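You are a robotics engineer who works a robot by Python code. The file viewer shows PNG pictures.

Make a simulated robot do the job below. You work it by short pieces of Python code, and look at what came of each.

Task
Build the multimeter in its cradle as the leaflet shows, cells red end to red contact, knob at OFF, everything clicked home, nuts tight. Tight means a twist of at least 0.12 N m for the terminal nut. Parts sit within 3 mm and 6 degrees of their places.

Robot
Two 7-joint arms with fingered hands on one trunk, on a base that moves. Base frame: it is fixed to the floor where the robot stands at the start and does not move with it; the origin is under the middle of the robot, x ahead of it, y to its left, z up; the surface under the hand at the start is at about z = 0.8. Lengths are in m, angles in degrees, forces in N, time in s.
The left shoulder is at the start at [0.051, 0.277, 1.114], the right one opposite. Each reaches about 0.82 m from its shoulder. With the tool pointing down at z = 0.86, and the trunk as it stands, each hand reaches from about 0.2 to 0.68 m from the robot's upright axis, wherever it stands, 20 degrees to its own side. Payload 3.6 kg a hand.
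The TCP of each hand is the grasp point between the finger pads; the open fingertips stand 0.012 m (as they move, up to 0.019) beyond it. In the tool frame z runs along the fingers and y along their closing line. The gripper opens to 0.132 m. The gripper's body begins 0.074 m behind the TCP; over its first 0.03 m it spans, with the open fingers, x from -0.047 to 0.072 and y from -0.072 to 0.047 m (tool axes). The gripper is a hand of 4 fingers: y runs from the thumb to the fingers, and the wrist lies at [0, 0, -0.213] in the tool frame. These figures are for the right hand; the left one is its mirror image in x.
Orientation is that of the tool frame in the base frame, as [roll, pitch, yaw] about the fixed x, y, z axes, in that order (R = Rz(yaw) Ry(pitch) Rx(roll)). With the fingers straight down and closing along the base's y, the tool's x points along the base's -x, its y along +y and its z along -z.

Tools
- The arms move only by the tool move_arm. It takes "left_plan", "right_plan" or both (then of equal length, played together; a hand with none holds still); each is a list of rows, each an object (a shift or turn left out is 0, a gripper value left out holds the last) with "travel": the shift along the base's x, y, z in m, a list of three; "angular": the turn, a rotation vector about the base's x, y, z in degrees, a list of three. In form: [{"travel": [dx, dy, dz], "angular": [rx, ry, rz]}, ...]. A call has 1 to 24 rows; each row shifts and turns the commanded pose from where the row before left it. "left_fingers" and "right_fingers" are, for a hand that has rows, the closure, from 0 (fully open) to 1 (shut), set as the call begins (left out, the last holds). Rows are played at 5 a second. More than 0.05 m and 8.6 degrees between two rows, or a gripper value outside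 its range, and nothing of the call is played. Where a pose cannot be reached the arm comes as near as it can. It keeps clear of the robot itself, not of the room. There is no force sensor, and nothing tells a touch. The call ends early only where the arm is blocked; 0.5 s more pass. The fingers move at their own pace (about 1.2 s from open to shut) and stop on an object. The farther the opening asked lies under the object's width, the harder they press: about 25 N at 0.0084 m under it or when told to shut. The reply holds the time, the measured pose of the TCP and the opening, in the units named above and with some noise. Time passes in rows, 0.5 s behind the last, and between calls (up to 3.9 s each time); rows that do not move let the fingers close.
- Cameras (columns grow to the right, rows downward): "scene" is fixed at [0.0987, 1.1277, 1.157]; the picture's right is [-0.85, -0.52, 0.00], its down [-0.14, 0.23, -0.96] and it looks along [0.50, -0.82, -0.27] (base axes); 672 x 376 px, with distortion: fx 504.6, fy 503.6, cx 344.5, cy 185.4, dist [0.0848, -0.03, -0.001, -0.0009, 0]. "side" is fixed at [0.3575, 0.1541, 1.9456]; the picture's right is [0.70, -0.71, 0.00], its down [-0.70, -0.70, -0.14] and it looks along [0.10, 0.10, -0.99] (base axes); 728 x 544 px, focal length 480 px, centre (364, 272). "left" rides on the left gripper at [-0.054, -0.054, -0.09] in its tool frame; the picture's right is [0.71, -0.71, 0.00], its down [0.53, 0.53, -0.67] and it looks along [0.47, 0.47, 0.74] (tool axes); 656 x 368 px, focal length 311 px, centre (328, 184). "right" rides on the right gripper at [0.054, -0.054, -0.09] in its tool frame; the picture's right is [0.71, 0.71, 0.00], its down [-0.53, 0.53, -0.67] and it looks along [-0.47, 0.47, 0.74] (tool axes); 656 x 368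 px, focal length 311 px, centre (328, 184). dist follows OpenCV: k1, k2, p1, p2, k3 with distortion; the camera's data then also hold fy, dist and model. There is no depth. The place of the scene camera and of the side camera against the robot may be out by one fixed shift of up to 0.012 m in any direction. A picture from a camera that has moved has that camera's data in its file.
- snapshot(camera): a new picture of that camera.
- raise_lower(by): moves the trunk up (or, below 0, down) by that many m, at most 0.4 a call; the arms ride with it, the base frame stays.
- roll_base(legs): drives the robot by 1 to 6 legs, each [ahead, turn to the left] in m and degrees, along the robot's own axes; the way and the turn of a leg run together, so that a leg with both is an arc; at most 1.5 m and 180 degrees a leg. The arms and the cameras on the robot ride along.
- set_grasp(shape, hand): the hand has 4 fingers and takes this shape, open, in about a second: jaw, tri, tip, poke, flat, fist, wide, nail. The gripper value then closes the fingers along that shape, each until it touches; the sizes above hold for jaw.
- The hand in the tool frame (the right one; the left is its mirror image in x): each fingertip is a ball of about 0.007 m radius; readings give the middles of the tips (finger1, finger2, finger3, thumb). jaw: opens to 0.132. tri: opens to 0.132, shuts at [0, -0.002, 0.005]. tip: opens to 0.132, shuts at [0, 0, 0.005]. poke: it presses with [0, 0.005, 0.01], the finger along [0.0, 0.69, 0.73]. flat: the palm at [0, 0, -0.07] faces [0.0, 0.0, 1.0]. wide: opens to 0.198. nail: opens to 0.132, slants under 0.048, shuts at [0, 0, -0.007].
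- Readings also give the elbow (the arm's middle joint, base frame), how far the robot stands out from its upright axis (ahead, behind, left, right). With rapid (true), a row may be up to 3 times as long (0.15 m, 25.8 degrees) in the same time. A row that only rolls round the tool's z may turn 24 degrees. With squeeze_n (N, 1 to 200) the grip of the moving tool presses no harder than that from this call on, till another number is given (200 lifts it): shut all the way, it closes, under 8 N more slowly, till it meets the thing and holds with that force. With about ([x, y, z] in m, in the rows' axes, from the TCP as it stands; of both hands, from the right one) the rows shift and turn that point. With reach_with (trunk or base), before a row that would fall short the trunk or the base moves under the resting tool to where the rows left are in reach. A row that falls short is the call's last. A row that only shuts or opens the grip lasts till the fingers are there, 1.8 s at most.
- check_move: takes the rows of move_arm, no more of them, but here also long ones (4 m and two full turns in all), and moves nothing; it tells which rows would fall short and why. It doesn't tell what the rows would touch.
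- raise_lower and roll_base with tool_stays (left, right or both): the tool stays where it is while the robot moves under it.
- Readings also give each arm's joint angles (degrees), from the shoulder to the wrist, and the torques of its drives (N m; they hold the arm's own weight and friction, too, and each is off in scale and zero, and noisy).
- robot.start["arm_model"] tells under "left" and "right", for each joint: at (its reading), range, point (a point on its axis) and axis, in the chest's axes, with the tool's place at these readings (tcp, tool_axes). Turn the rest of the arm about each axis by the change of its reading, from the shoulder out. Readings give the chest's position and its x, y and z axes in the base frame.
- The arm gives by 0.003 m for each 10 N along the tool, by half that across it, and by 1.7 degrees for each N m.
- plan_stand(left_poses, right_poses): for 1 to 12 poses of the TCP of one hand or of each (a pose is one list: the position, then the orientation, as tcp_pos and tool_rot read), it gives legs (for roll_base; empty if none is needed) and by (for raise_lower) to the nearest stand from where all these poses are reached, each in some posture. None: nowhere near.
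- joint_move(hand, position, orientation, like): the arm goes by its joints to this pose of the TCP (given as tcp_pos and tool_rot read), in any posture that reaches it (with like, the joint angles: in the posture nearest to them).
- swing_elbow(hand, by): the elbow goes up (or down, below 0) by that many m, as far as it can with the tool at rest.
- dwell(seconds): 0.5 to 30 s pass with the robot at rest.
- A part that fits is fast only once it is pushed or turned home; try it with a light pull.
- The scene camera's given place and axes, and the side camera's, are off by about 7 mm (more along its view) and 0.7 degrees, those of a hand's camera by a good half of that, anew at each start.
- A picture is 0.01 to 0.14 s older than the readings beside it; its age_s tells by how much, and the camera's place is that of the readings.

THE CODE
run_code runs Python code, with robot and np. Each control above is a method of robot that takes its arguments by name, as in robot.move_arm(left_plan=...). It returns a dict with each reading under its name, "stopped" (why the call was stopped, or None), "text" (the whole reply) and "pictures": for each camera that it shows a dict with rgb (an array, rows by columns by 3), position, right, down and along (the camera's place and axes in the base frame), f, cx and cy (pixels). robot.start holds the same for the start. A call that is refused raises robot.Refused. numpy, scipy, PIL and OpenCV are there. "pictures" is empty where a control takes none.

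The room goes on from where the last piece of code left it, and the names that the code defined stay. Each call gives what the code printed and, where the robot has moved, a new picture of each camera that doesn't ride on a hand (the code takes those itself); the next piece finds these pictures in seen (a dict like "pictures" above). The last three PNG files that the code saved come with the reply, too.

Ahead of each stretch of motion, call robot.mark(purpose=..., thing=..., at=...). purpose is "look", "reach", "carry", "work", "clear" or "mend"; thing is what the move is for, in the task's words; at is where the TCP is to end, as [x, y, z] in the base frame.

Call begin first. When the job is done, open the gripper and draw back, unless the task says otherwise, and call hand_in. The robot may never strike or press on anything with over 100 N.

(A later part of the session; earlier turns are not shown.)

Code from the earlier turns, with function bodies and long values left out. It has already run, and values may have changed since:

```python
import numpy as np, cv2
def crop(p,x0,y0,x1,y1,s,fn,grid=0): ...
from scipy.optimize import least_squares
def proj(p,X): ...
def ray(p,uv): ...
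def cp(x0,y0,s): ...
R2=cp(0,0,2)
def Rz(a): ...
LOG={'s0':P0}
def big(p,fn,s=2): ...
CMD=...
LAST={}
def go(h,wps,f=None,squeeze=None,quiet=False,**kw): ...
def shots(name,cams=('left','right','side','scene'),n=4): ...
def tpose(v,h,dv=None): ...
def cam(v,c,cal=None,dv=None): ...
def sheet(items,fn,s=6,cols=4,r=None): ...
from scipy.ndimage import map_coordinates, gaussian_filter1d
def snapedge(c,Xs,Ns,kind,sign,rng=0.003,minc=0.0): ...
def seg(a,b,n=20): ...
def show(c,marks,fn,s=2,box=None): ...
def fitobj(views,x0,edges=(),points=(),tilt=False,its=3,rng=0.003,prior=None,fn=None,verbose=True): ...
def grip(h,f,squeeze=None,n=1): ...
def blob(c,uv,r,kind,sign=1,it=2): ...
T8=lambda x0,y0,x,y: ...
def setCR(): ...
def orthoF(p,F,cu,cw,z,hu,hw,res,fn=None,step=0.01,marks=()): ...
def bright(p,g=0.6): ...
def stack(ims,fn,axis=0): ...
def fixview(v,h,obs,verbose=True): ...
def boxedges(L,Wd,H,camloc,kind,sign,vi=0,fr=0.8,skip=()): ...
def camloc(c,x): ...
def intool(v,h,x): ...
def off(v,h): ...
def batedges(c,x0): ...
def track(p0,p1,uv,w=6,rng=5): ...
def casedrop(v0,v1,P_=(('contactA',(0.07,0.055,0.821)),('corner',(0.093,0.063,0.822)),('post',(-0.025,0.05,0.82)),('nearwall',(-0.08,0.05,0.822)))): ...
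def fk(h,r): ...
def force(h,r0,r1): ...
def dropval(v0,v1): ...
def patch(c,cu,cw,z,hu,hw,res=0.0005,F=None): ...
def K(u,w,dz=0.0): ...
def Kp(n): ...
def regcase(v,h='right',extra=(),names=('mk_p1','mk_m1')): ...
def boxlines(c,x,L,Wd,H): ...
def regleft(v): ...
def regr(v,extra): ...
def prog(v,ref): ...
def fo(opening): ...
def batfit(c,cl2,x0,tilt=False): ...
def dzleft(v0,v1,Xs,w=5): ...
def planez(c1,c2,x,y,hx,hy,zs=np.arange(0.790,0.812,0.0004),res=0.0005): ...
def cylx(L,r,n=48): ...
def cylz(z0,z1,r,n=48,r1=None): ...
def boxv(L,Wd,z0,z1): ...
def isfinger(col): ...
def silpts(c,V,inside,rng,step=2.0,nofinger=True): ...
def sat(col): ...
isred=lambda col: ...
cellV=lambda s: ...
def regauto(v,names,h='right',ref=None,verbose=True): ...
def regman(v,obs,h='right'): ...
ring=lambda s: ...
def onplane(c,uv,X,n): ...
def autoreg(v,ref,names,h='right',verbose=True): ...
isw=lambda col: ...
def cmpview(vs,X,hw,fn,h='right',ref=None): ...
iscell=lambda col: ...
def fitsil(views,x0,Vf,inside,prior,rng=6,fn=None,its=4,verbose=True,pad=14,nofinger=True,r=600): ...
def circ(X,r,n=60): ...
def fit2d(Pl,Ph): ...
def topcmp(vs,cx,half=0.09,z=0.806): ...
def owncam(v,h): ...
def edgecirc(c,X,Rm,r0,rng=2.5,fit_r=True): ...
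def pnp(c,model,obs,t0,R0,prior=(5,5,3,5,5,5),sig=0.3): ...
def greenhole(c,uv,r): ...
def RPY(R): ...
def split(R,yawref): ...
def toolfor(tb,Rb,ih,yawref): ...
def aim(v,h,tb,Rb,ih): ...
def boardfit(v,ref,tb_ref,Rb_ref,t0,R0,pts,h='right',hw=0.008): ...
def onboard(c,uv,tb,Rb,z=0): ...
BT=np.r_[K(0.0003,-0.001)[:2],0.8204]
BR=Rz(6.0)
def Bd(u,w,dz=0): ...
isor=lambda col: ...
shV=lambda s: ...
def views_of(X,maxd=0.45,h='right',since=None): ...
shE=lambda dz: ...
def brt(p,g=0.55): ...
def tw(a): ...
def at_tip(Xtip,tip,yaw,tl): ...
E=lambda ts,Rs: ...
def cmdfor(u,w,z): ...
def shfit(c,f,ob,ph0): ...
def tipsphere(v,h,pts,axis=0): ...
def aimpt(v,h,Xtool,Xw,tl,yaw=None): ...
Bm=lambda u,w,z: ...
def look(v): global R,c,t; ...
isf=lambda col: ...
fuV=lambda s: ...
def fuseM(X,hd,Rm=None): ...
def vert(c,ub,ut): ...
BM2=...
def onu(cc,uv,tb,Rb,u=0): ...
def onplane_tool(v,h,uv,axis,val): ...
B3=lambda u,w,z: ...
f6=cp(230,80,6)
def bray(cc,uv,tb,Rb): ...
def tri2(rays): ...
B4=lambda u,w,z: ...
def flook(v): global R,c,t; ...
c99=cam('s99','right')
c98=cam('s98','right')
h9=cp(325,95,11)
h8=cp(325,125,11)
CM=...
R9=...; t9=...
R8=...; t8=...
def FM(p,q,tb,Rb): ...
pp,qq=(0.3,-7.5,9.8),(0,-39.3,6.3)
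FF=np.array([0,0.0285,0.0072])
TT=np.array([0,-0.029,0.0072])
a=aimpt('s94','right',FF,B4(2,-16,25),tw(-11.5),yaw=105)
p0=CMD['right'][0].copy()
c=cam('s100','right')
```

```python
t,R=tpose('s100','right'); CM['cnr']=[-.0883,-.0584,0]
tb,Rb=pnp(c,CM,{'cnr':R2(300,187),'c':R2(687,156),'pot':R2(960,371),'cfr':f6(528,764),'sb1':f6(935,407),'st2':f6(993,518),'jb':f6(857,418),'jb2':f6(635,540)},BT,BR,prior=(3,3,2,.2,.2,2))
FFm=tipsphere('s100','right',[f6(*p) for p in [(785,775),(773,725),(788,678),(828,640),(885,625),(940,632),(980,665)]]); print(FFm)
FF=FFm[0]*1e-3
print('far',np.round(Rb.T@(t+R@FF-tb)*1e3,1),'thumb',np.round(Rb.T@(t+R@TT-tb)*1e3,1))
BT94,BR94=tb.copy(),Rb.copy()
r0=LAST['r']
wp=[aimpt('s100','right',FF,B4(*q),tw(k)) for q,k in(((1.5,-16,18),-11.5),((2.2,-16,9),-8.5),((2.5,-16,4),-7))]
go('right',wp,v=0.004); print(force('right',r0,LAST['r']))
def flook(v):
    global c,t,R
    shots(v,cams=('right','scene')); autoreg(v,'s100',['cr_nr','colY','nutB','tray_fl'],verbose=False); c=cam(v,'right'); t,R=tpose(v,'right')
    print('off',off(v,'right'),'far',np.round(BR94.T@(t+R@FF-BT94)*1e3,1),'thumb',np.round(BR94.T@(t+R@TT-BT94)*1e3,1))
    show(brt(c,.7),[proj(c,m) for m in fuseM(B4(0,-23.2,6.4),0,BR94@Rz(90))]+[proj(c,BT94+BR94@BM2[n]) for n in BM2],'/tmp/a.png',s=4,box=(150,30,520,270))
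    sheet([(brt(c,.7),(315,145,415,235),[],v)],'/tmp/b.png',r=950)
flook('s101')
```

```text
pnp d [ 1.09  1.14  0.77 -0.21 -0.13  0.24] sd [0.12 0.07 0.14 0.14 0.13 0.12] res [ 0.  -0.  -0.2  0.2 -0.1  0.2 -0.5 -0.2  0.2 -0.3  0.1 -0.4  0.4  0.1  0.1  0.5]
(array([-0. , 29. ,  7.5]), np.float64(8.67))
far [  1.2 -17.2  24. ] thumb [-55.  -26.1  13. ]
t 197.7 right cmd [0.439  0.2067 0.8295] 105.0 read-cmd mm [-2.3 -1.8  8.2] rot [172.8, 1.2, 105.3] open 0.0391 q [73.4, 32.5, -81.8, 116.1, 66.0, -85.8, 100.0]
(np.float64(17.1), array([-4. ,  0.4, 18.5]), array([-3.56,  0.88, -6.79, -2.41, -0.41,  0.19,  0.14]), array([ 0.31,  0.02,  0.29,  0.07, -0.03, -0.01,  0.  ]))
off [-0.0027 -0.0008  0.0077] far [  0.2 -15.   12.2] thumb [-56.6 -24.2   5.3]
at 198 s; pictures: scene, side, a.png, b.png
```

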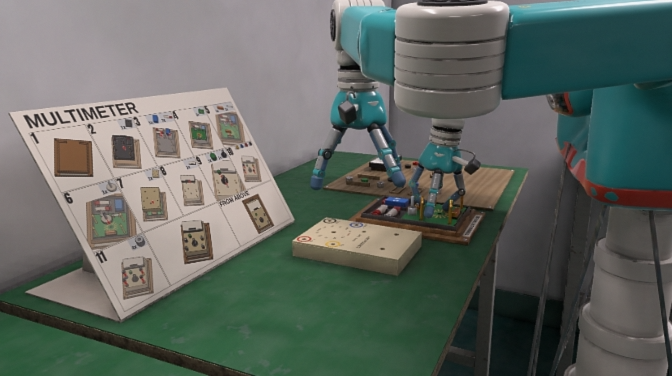

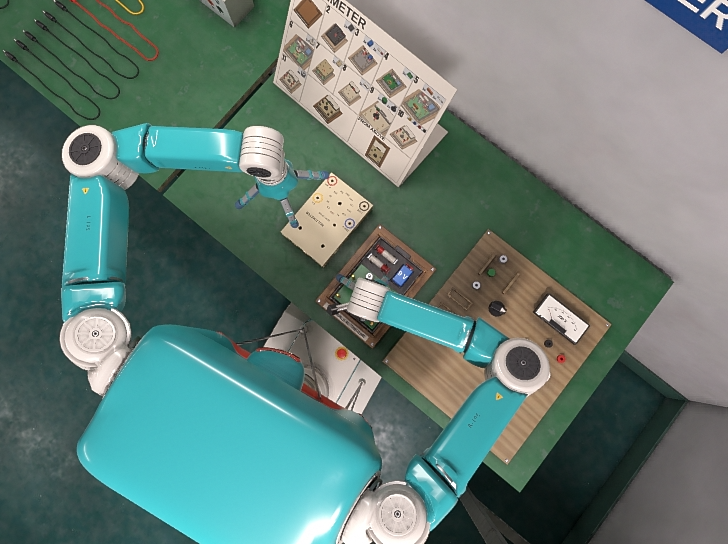

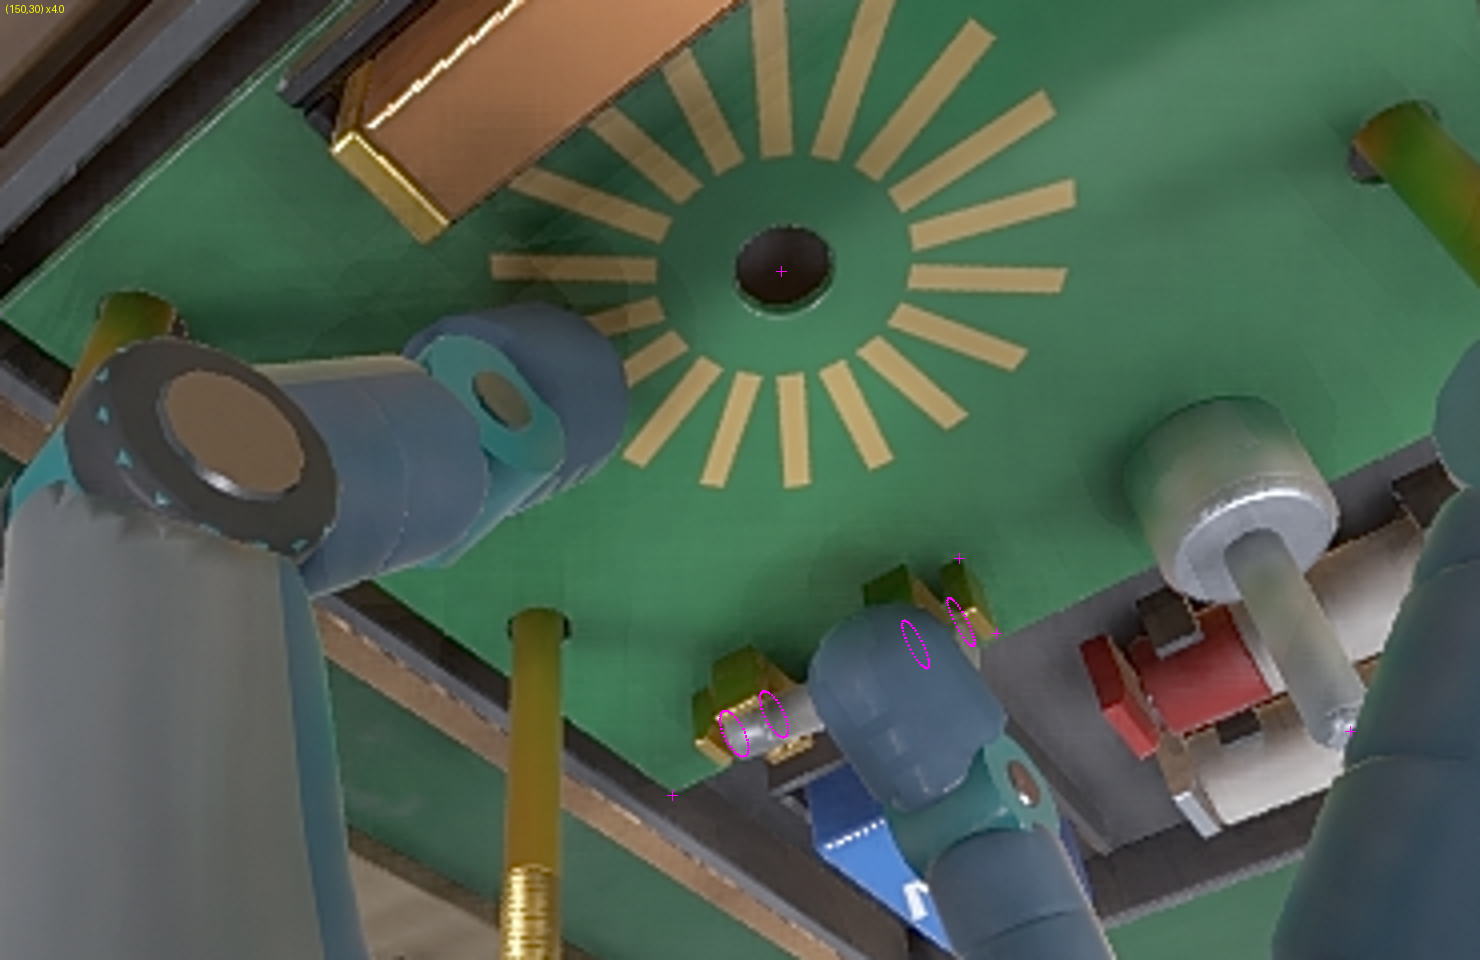

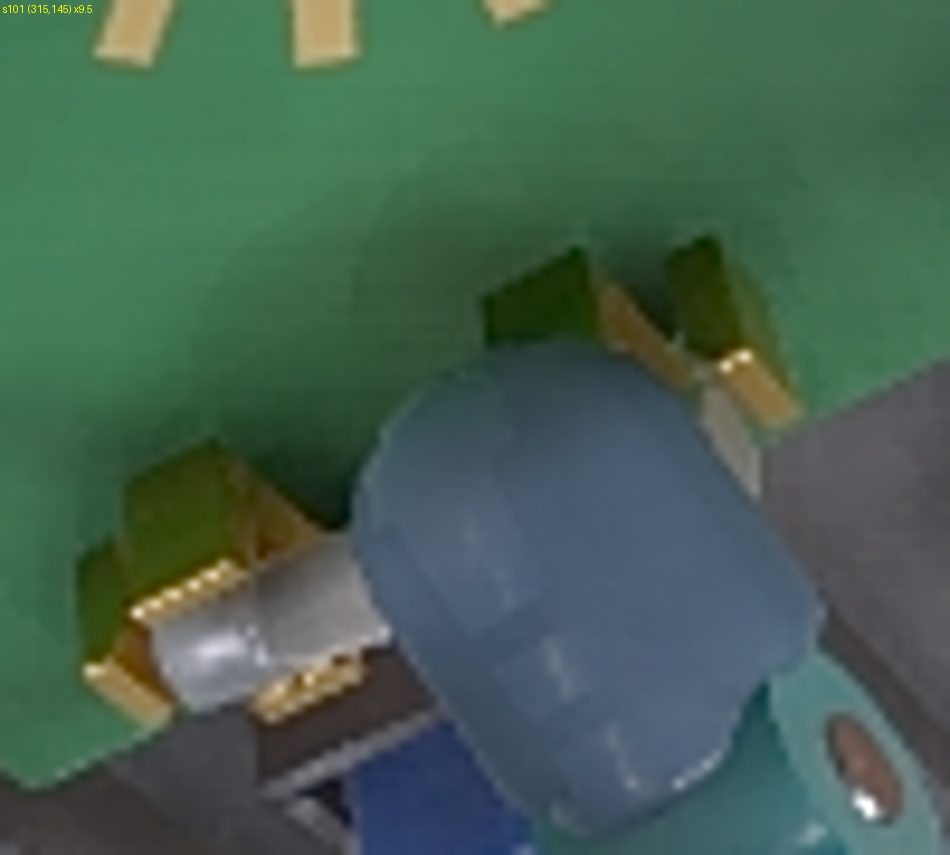

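```python
g=cp(315,145,9.5)
m=tipsphere('s101','right',[g(*p) for p in [(375,590),(352,515),(372,445),(430,378),(520,342),(610,350),(680,395)]]); print(m,np.round(BR94.T@(t+R@(m[0]*1e-3)-BT94)*1e3,1),LAST['r']['right_fingertips'])
tb,Rb=pnp(c,CM,{'cfr':g(35,790),'sb1':g(712,235),'st2':g(803,415),'jb':g(580,245),'jb2':g(215,437),'c':cp(150,30,4)(785,270),'cnr':cp(150,30,4)(0,313)},BT94,BR94,prior=(3,3,2,3,3,2)); print(RPY(BR94.T@Rb))
print(onu(c,g(730,440),tb,Rb),onu(c,g(180,665),tb,Rb))
c100=cam('s100','right'); print(onu(c100,f6(945,535),BT94,BR94),onu(c100,f6(620,675),BT94,BR94))
```

```text
(array([ 0. , 24.3,  5.9]), np.float64(8.71)) [ -4.6 -15.8  13.2] [[0.0957, -0.0005, -0.0081], [0.0, 0.0211, 0.004], [-0.0925, -0.0003, -0.0059], [0.0002, -0.0249, 0.0043]]
pnp d [ 0.31  0.09 -0.43  0.11  0.11 -0.1 ] sd [0.15 0.09 0.21 0.25 0.16 0.13] res [-0.2 -0.  -0.  -0.5 -0.1 -0.2  0.5  0.3  0.2  0.2 -0.2  0.2 -0.  -0.1]
[ 0.12  0.1  -0.1 ]
[ 0.  -7.4 10.1] [  0.  -39.3   7.7]
[ 0.  -7.9 10. ] [  0.  -38.9   7.1]
at 198 s; pictures: none, as the robot has not moved
```

```python
def autotip(v,y0,z0=6.5):
    oc=owncam(v,'right'); a=oc['rgb'].astype(float); C=np.array([0,y0,z0])*1e-3
    for it in range(3):
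        u=proj(oc,C); rp=311*0.0086/((C-oc['position'])@oc['along']); pts=[]
        for an in np.radians(np.linspace(165,300,16)):
            d=np.array([np.cos(an),np.sin(an)]); s=np.arange(rp-9,rp+9,0.25); G=u+s[:,None]*d
            col=np.stack([map_coordinates(a[...,i],[G[:,1],G[:,0]],order=1) for i in range(3)],-1)
            b=(col[:,2]-col[:,0])/(col.sum(1)+10); bg=(col[:,2]-col[:,1])/(col.sum(1)+10)
            m=(b>0.05)&(bg>-0.02)
            if m[0] and not m.all(): pts.append(G[np.argmin(m)])
        D=np.array([ray(oc,p) for p in pts]); D/=np.linalg.norm(D,axis=1)[:,None]
        s=least_squares(lambda y:np.linalg.norm(np.cross(np.r_[0,y]*1e-3-oc['position'],D),axis=1)*1e3-8.65,C[1:]*1e3,loss='soft_l1',f_scale=.2); C=np.r_[0,s.x]*1e-3
    return C
print(autotip('s100',29)*1e3,autotip('s101',25)*1e3)
a=aimpt('s100','right',FF,B4(-1.0,-17.5,20.5),tw(-10.5))
go('right',[a],v=0.006,quiet=True)
FF2=FF+[0,0.002,0]
a=aimpt('s100','right',FF2,B4(3.0,-17.5,14),tw(-10.5))
go('right',[aimpt('s100','right',FF2,B4(2.2,-17.5,19.5),tw(-10.5)),a],f=fo(0.044),v=0.003); print(force('right',r0,LAST['r']))
flook('s102'); C=autotip('s102',29); print('tip',C*1e3,np.round(BR94.T@(t+R@C-BT94)*1e3,1))
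```

```text
[ 0.     29.767   8.1068] [ 0.     23.7868  4.1317]
t 200.1 right cmd [0.4376 0.2048 0.8374] 105.0 read-cmd mm [-0.3 -1.7  4.1] rot [169.5, 1.7, 104.6] open 0.0448 q [73.9, 32.3, -82.5, 118.6, 62.8, -87.6, 103.4]
(np.float64(8.7), array([-0.1,  0.2,  8.6]), array([-1.74, -0.25, -3.59, -0.46,  0.12,  0.44, -0.02]), array([ 0.31,  0.03,  0.29,  0.07, -0.04, -0.02,  0.  ]))
off [-0.0007 -0.0011  0.0037] far [  0.8 -17.6  17.7] thumb [-55.7 -26.2   7.6]
tip [ 0.     30.6976  5.7726] [  2.1 -17.4  19.7]
at 200 s; pictures: scene, side, a.png, b.png
```

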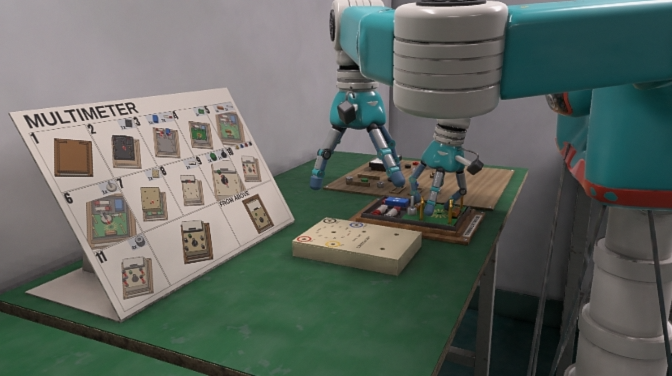

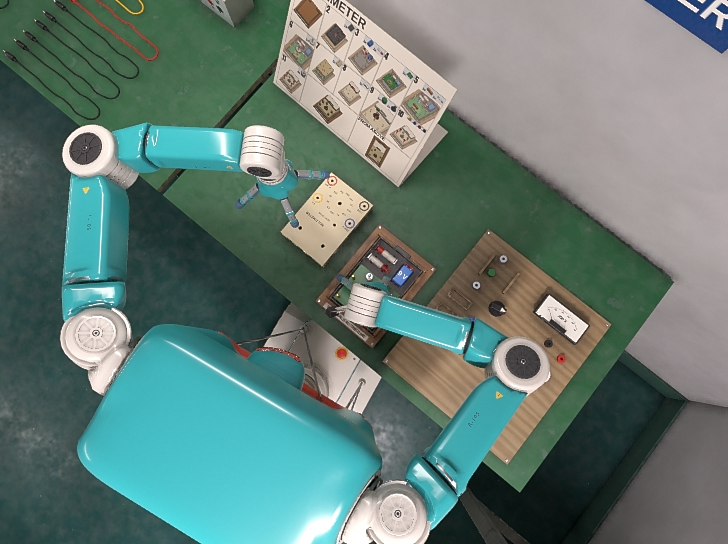

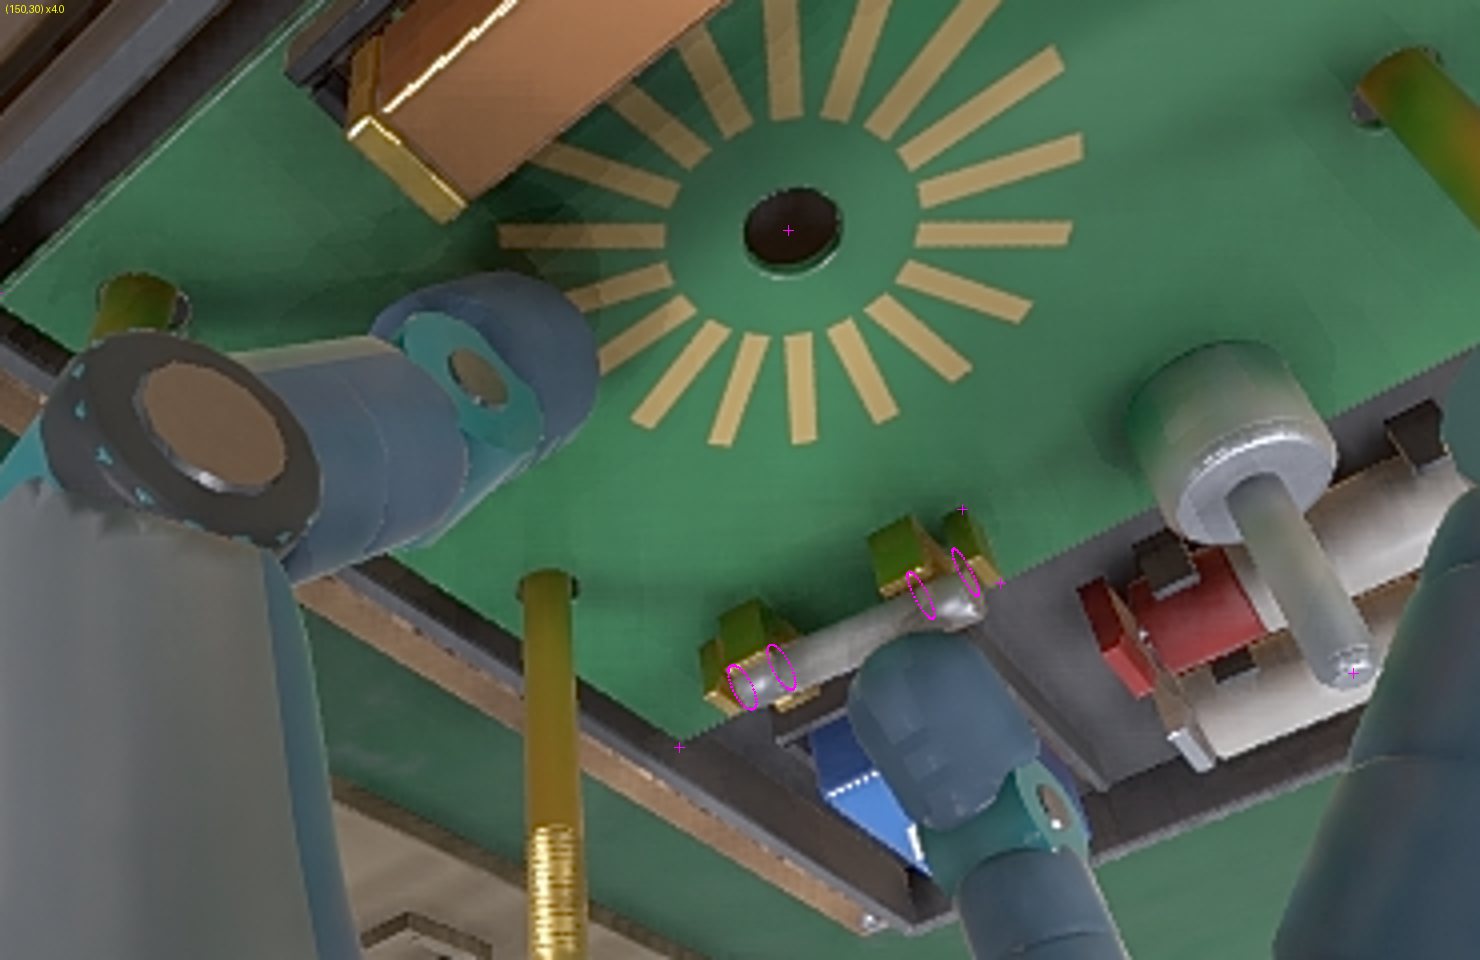

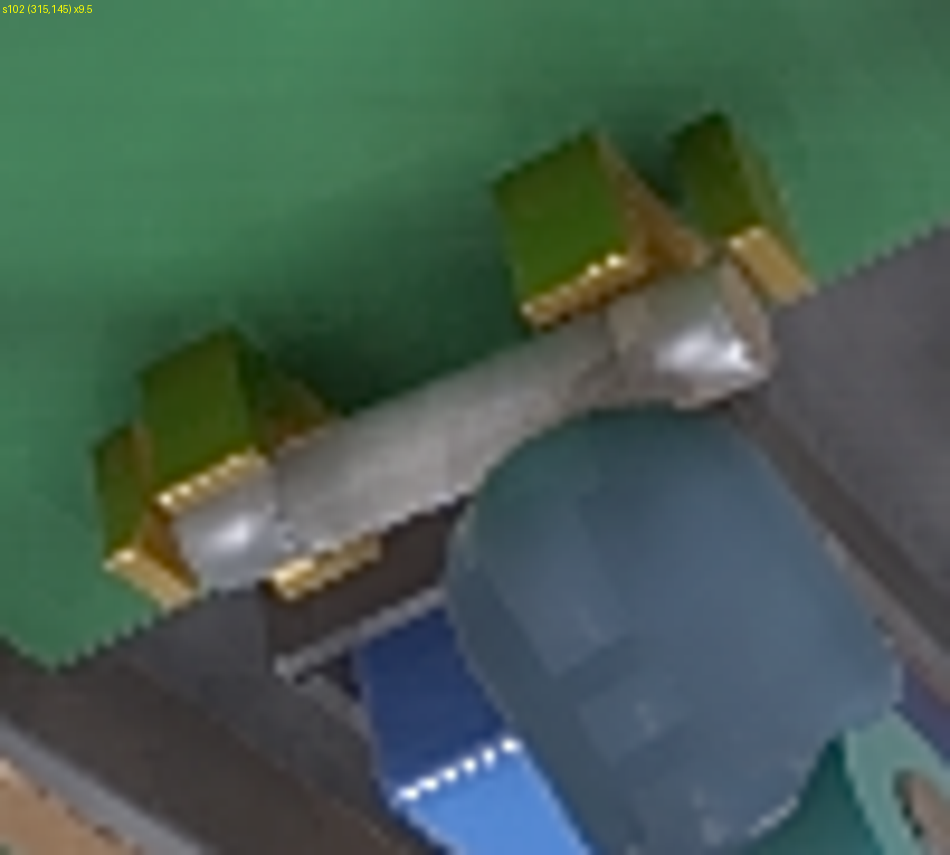

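```python
def ends(v):
    c=cam(v,'right'); return c
a=aimpt('s100','right',FF2,B4(3.5,-17.5,8.5),tw(-8))
go('right',[a],v=0.003); print(force('right',r0,LAST['r']))
flook('s103'); C=autotip('s103',28); print('tip',C*1e3,np.round(BR94.T@(t+R@C-BT94)*1e3,1))
```

```text
t 201.0 right cmd [0.4382 0.2048 0.8332] 105.0 read-cmd mm [ 0.5 -0.3  5.6] rot [171.7, 1.5, 104.7] open 0.0448 q [73.5, 32.6, -81.8, 117.0, 65.0, -86.8, 101.3]
(np.float64(13.7), array([-0.7, -0.7, 14.5]), array([-2.96, -0.62, -5.37, -1.17,  0.16,  0.6 , -0.09]), array([ 0.31,  0.02,  0.29,  0.07, -0.03, -0.01,  0.  ]))
off [-0.0002 -0.0008  0.0059] far [  1.8 -17.4  14.8] thumb [-55.  -26.    6.7]
tip [ 0.     28.9327  5.5698] [  1.5 -17.4  16.7]
at 201 s; pictures: scene, side, a.png, b.png
```

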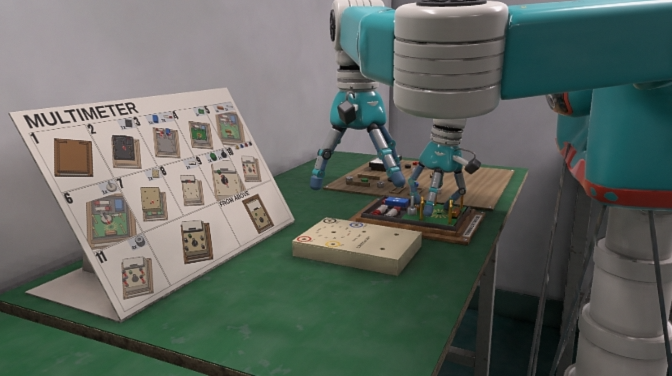

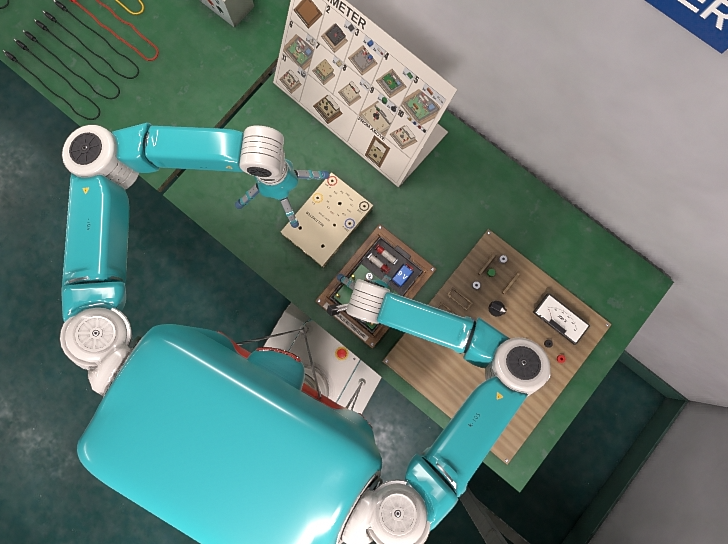

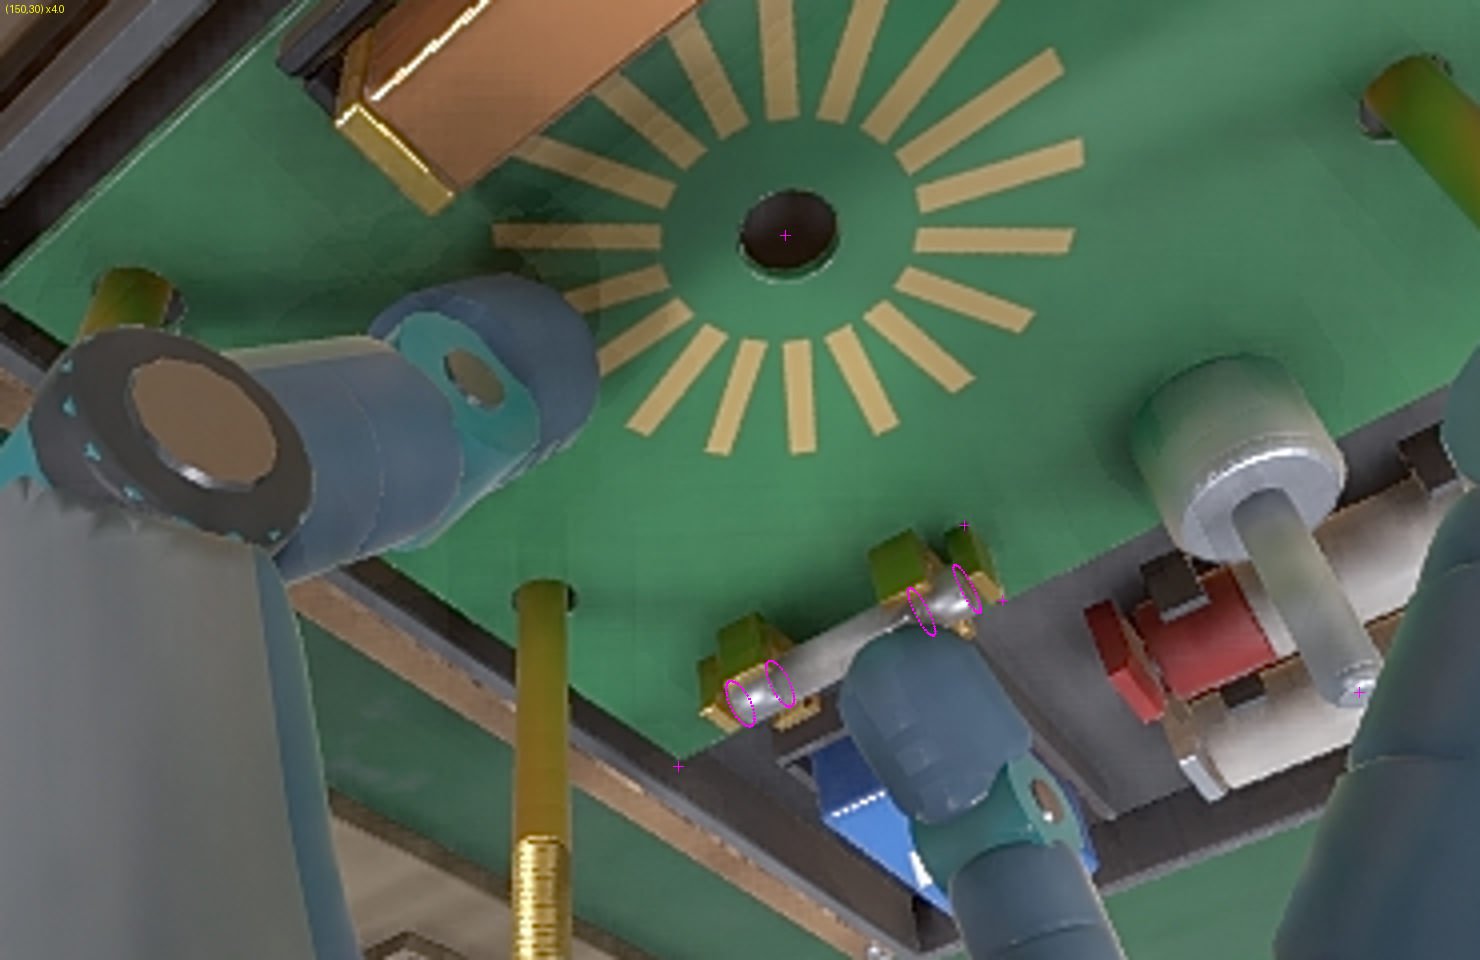

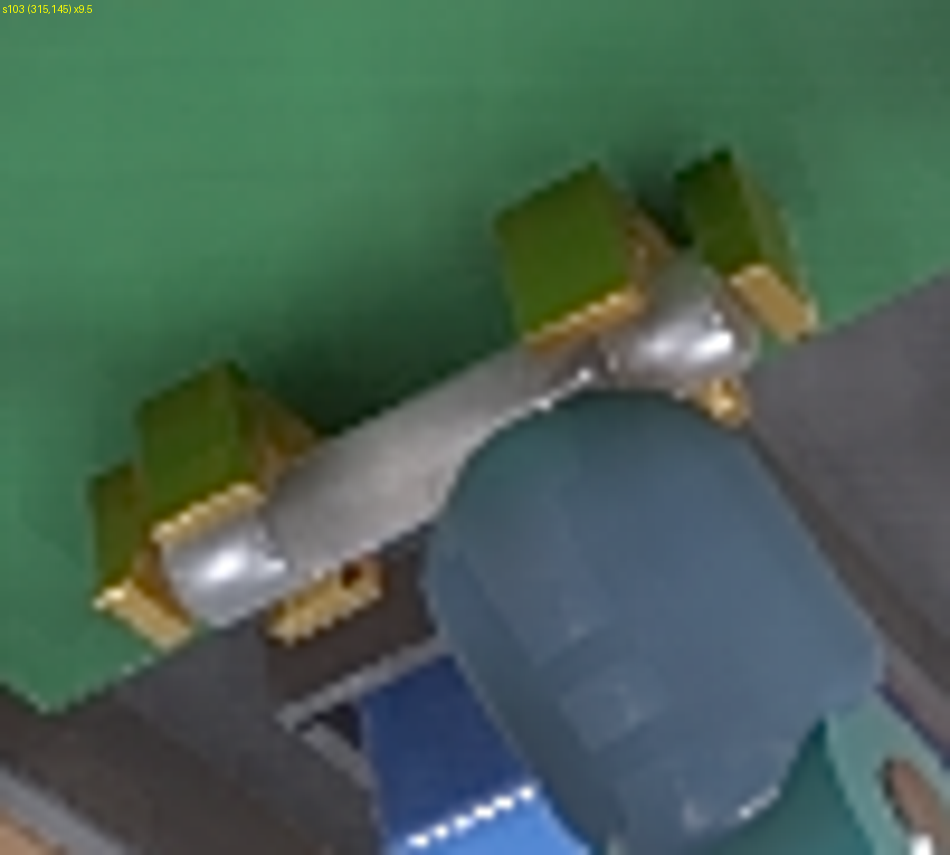

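```python
a=aimpt('s100','right',FF2,B4(3.8,-17.5,5.5),tw(-7))
go('right',[a],v=0.003); print(force('right',r0,LAST['r']))
up=aimpt('s100','right',FF2,B4(2,-17.5,21),tw(-9)); TC0=np.zeros(3)
w1=(np.r_[up[0][:2],0.866],104,tw(-5)); w2=aimpt('s100','right',TC0,B4(0,-24,46),tw(0),yaw=93); w3=aimpt('s100','right',TC0,B4(0,-24,26),tw(0),yaw=93)
robot.mark(purpose='work',thing='fuse',at=(w3[0]-[0,0,0.01]).tolist())
go('right',[up],v=0.009,quiet=True)
go('right',[w1,w2,w3],f=fo(0.016),squeeze=4,v=0.016,blend=0.007)
shots('s104',cams=('right','scene')); c=cam('s104','right'); crop(brt(c,.7),280,100,400,210,9,'/tmp/b.png',10); big(c,'/tmp/a.png')
```

```text
t 201.7 right cmd [0.4386 0.2048 0.8308] 105.0 read-cmd mm [ 0.6 -0.3  7.2] rot [172.8, 0.9, 105.0] open 0.0426 q [73.1, 33.0, -81.4, 116.5, 66.0, -85.9, 100.0]
(np.float64(16.8), array([-2.5, -1.7, 19. ]), array([-3.51, -0.52, -6.54, -2.2 , -0.13,  0.46, -0.02]), array([ 0.31,  0.02,  0.29,  0.08, -0.03, -0.01,  0.  ]))
t 204.2 right cmd [0.4661 0.2061 0.8476] 93.0 read-cmd mm [ 0.3 -1.  -1. ] rot [-180.0, 0.1, 92.8] open 0.0158 q [73.3, 34.8, -77.1, 108.1, 76.2, -84.9, 100.7]
at 204 s; pictures: scene, side, b.png, a.png
```

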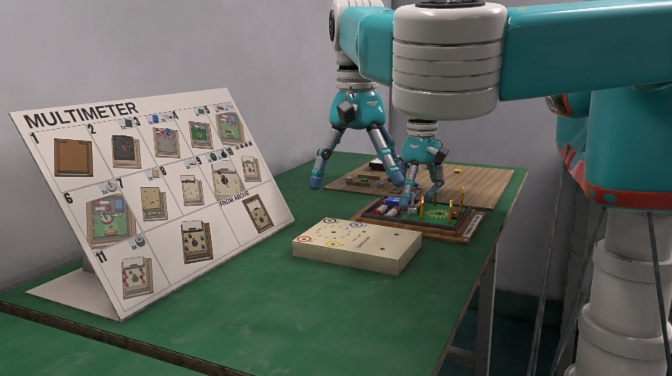

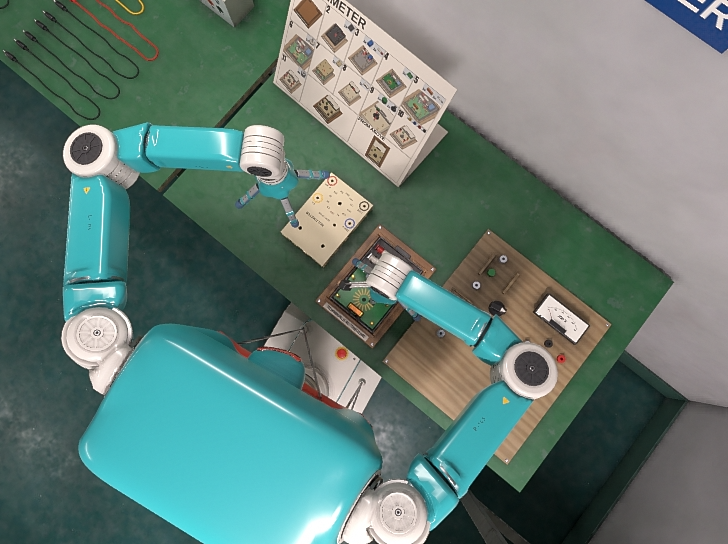

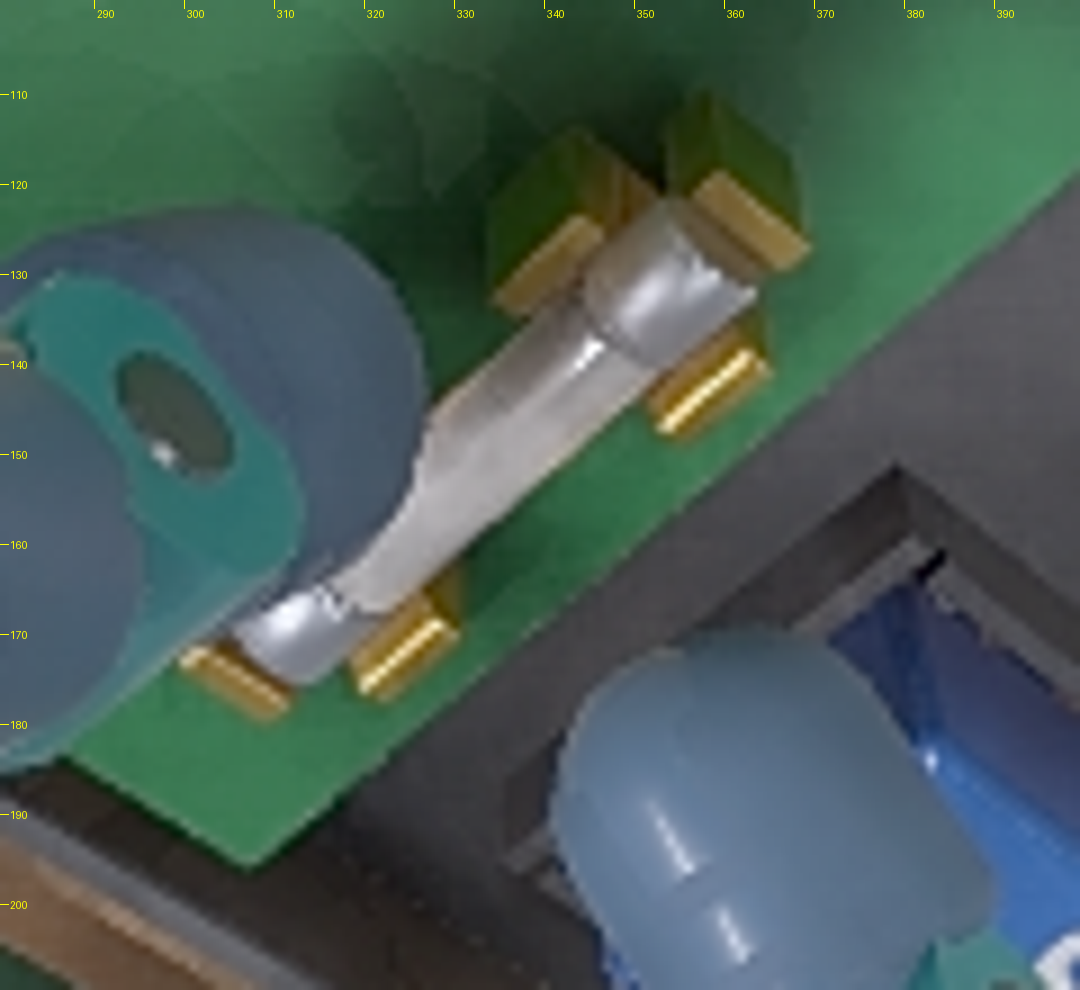

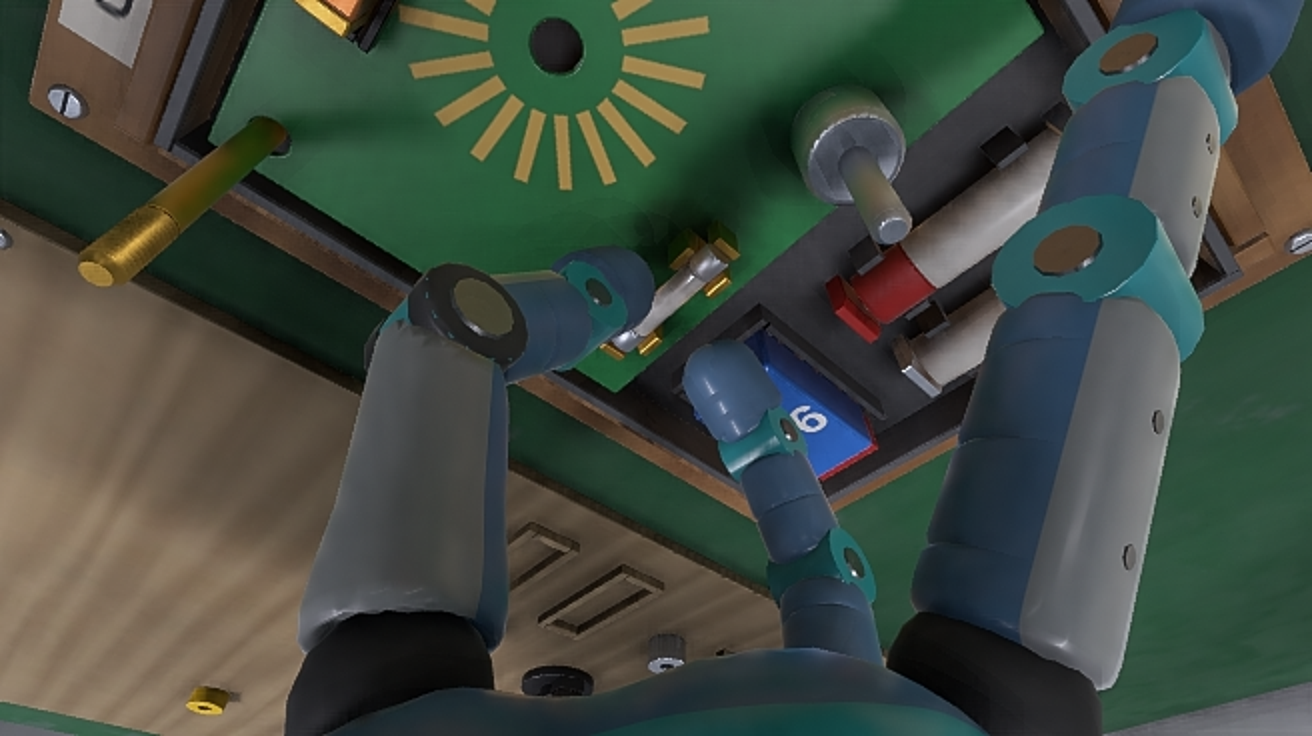

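```python
import dis
v=LOG['s104']
print(v.keys())
print(LAST['r']['text'])
big(cam(v,'right'),'a.png',2)
big(cam(v,'side'),'b.png',2)
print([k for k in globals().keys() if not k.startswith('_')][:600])
```

```text
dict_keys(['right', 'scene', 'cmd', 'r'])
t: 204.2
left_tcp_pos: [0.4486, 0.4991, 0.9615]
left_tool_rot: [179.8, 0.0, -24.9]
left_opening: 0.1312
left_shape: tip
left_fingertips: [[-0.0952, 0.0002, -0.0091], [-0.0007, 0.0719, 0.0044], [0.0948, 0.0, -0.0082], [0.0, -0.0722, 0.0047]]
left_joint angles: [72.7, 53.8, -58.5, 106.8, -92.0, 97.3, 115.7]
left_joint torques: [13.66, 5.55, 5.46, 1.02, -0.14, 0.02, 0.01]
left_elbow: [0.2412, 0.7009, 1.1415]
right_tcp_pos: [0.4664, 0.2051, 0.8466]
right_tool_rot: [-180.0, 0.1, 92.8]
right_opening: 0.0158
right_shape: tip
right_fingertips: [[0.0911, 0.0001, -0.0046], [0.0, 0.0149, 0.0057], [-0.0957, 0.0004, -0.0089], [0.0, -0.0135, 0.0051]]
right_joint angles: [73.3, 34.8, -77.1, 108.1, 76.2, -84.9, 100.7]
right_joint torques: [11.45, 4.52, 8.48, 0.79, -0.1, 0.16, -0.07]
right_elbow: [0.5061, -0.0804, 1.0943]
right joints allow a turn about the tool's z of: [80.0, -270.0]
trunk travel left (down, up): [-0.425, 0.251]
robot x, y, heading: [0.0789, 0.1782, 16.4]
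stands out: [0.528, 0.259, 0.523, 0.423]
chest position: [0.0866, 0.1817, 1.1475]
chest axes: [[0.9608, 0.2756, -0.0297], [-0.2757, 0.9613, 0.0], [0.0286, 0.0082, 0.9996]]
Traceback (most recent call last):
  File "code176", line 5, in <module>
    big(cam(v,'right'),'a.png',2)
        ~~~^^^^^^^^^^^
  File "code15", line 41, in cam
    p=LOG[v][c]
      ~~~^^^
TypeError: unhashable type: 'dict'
at 204 s; pictures: none, as the robot has not moved
```

```python
shots('s105')
big(cam('s105','right'),'a.png',2)
big(cam('s105','side'),'b.png',2)
big(cam('s105','scene'),'c.png',2)
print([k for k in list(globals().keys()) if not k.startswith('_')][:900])
```

```text
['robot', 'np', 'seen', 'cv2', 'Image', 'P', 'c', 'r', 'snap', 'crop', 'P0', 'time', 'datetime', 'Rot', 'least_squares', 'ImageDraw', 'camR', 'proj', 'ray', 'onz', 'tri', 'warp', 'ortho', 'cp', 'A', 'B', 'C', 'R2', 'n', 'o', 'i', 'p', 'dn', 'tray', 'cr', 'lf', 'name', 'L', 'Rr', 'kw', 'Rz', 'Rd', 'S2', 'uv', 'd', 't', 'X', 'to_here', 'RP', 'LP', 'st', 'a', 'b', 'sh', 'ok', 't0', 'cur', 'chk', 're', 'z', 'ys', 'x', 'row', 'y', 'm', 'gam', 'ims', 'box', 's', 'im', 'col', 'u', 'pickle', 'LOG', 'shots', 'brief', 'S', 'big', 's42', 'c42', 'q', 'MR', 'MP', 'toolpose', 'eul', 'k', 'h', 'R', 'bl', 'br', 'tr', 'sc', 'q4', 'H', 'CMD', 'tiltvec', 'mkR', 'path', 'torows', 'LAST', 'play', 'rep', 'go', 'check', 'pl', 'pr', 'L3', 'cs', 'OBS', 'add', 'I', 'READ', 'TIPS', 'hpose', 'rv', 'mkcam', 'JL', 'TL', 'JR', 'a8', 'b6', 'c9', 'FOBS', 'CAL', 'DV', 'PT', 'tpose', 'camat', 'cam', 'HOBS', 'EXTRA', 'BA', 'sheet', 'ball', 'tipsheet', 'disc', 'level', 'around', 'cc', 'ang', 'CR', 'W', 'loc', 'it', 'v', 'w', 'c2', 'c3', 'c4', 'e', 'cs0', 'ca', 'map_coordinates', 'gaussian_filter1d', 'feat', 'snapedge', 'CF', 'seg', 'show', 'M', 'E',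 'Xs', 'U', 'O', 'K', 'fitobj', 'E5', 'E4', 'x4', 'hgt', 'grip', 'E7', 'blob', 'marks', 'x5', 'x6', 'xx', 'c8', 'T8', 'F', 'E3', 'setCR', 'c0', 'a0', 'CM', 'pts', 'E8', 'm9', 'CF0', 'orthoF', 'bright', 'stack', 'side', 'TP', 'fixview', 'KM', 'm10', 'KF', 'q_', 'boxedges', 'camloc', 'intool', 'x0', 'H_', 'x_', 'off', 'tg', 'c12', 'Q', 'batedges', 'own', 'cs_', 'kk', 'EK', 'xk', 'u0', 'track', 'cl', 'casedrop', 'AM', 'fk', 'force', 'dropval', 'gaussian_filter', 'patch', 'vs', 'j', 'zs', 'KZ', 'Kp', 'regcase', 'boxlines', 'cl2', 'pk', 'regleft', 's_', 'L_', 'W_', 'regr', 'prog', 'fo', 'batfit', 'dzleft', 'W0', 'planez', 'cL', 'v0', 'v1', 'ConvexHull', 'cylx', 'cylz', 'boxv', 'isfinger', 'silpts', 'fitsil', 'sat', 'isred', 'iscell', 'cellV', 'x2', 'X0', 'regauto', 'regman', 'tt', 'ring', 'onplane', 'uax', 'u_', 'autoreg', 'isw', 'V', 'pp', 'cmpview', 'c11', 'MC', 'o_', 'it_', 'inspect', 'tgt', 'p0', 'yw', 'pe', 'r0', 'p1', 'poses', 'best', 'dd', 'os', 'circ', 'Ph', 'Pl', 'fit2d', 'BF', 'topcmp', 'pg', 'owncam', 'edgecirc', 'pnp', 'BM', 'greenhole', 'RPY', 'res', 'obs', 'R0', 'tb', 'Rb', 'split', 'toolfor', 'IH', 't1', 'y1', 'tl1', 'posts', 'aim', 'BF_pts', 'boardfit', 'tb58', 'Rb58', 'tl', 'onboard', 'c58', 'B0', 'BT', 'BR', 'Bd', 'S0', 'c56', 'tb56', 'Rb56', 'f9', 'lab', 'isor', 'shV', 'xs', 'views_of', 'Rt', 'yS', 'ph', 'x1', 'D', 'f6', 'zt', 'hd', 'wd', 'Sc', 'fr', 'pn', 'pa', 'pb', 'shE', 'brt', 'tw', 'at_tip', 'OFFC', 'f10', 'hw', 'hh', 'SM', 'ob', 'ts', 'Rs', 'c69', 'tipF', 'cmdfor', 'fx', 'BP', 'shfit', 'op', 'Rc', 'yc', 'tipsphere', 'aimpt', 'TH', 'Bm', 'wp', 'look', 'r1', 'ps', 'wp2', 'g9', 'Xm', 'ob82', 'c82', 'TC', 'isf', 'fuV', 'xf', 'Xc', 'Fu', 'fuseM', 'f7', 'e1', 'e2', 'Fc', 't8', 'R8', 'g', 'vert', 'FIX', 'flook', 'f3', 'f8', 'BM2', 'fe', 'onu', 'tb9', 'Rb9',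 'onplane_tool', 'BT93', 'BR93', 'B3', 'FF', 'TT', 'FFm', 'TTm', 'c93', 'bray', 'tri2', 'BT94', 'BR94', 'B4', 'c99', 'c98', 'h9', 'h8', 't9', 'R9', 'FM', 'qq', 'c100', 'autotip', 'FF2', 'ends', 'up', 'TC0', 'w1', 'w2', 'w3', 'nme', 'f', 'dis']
at 204 s; pictures: a.png, b.png, c.png
```

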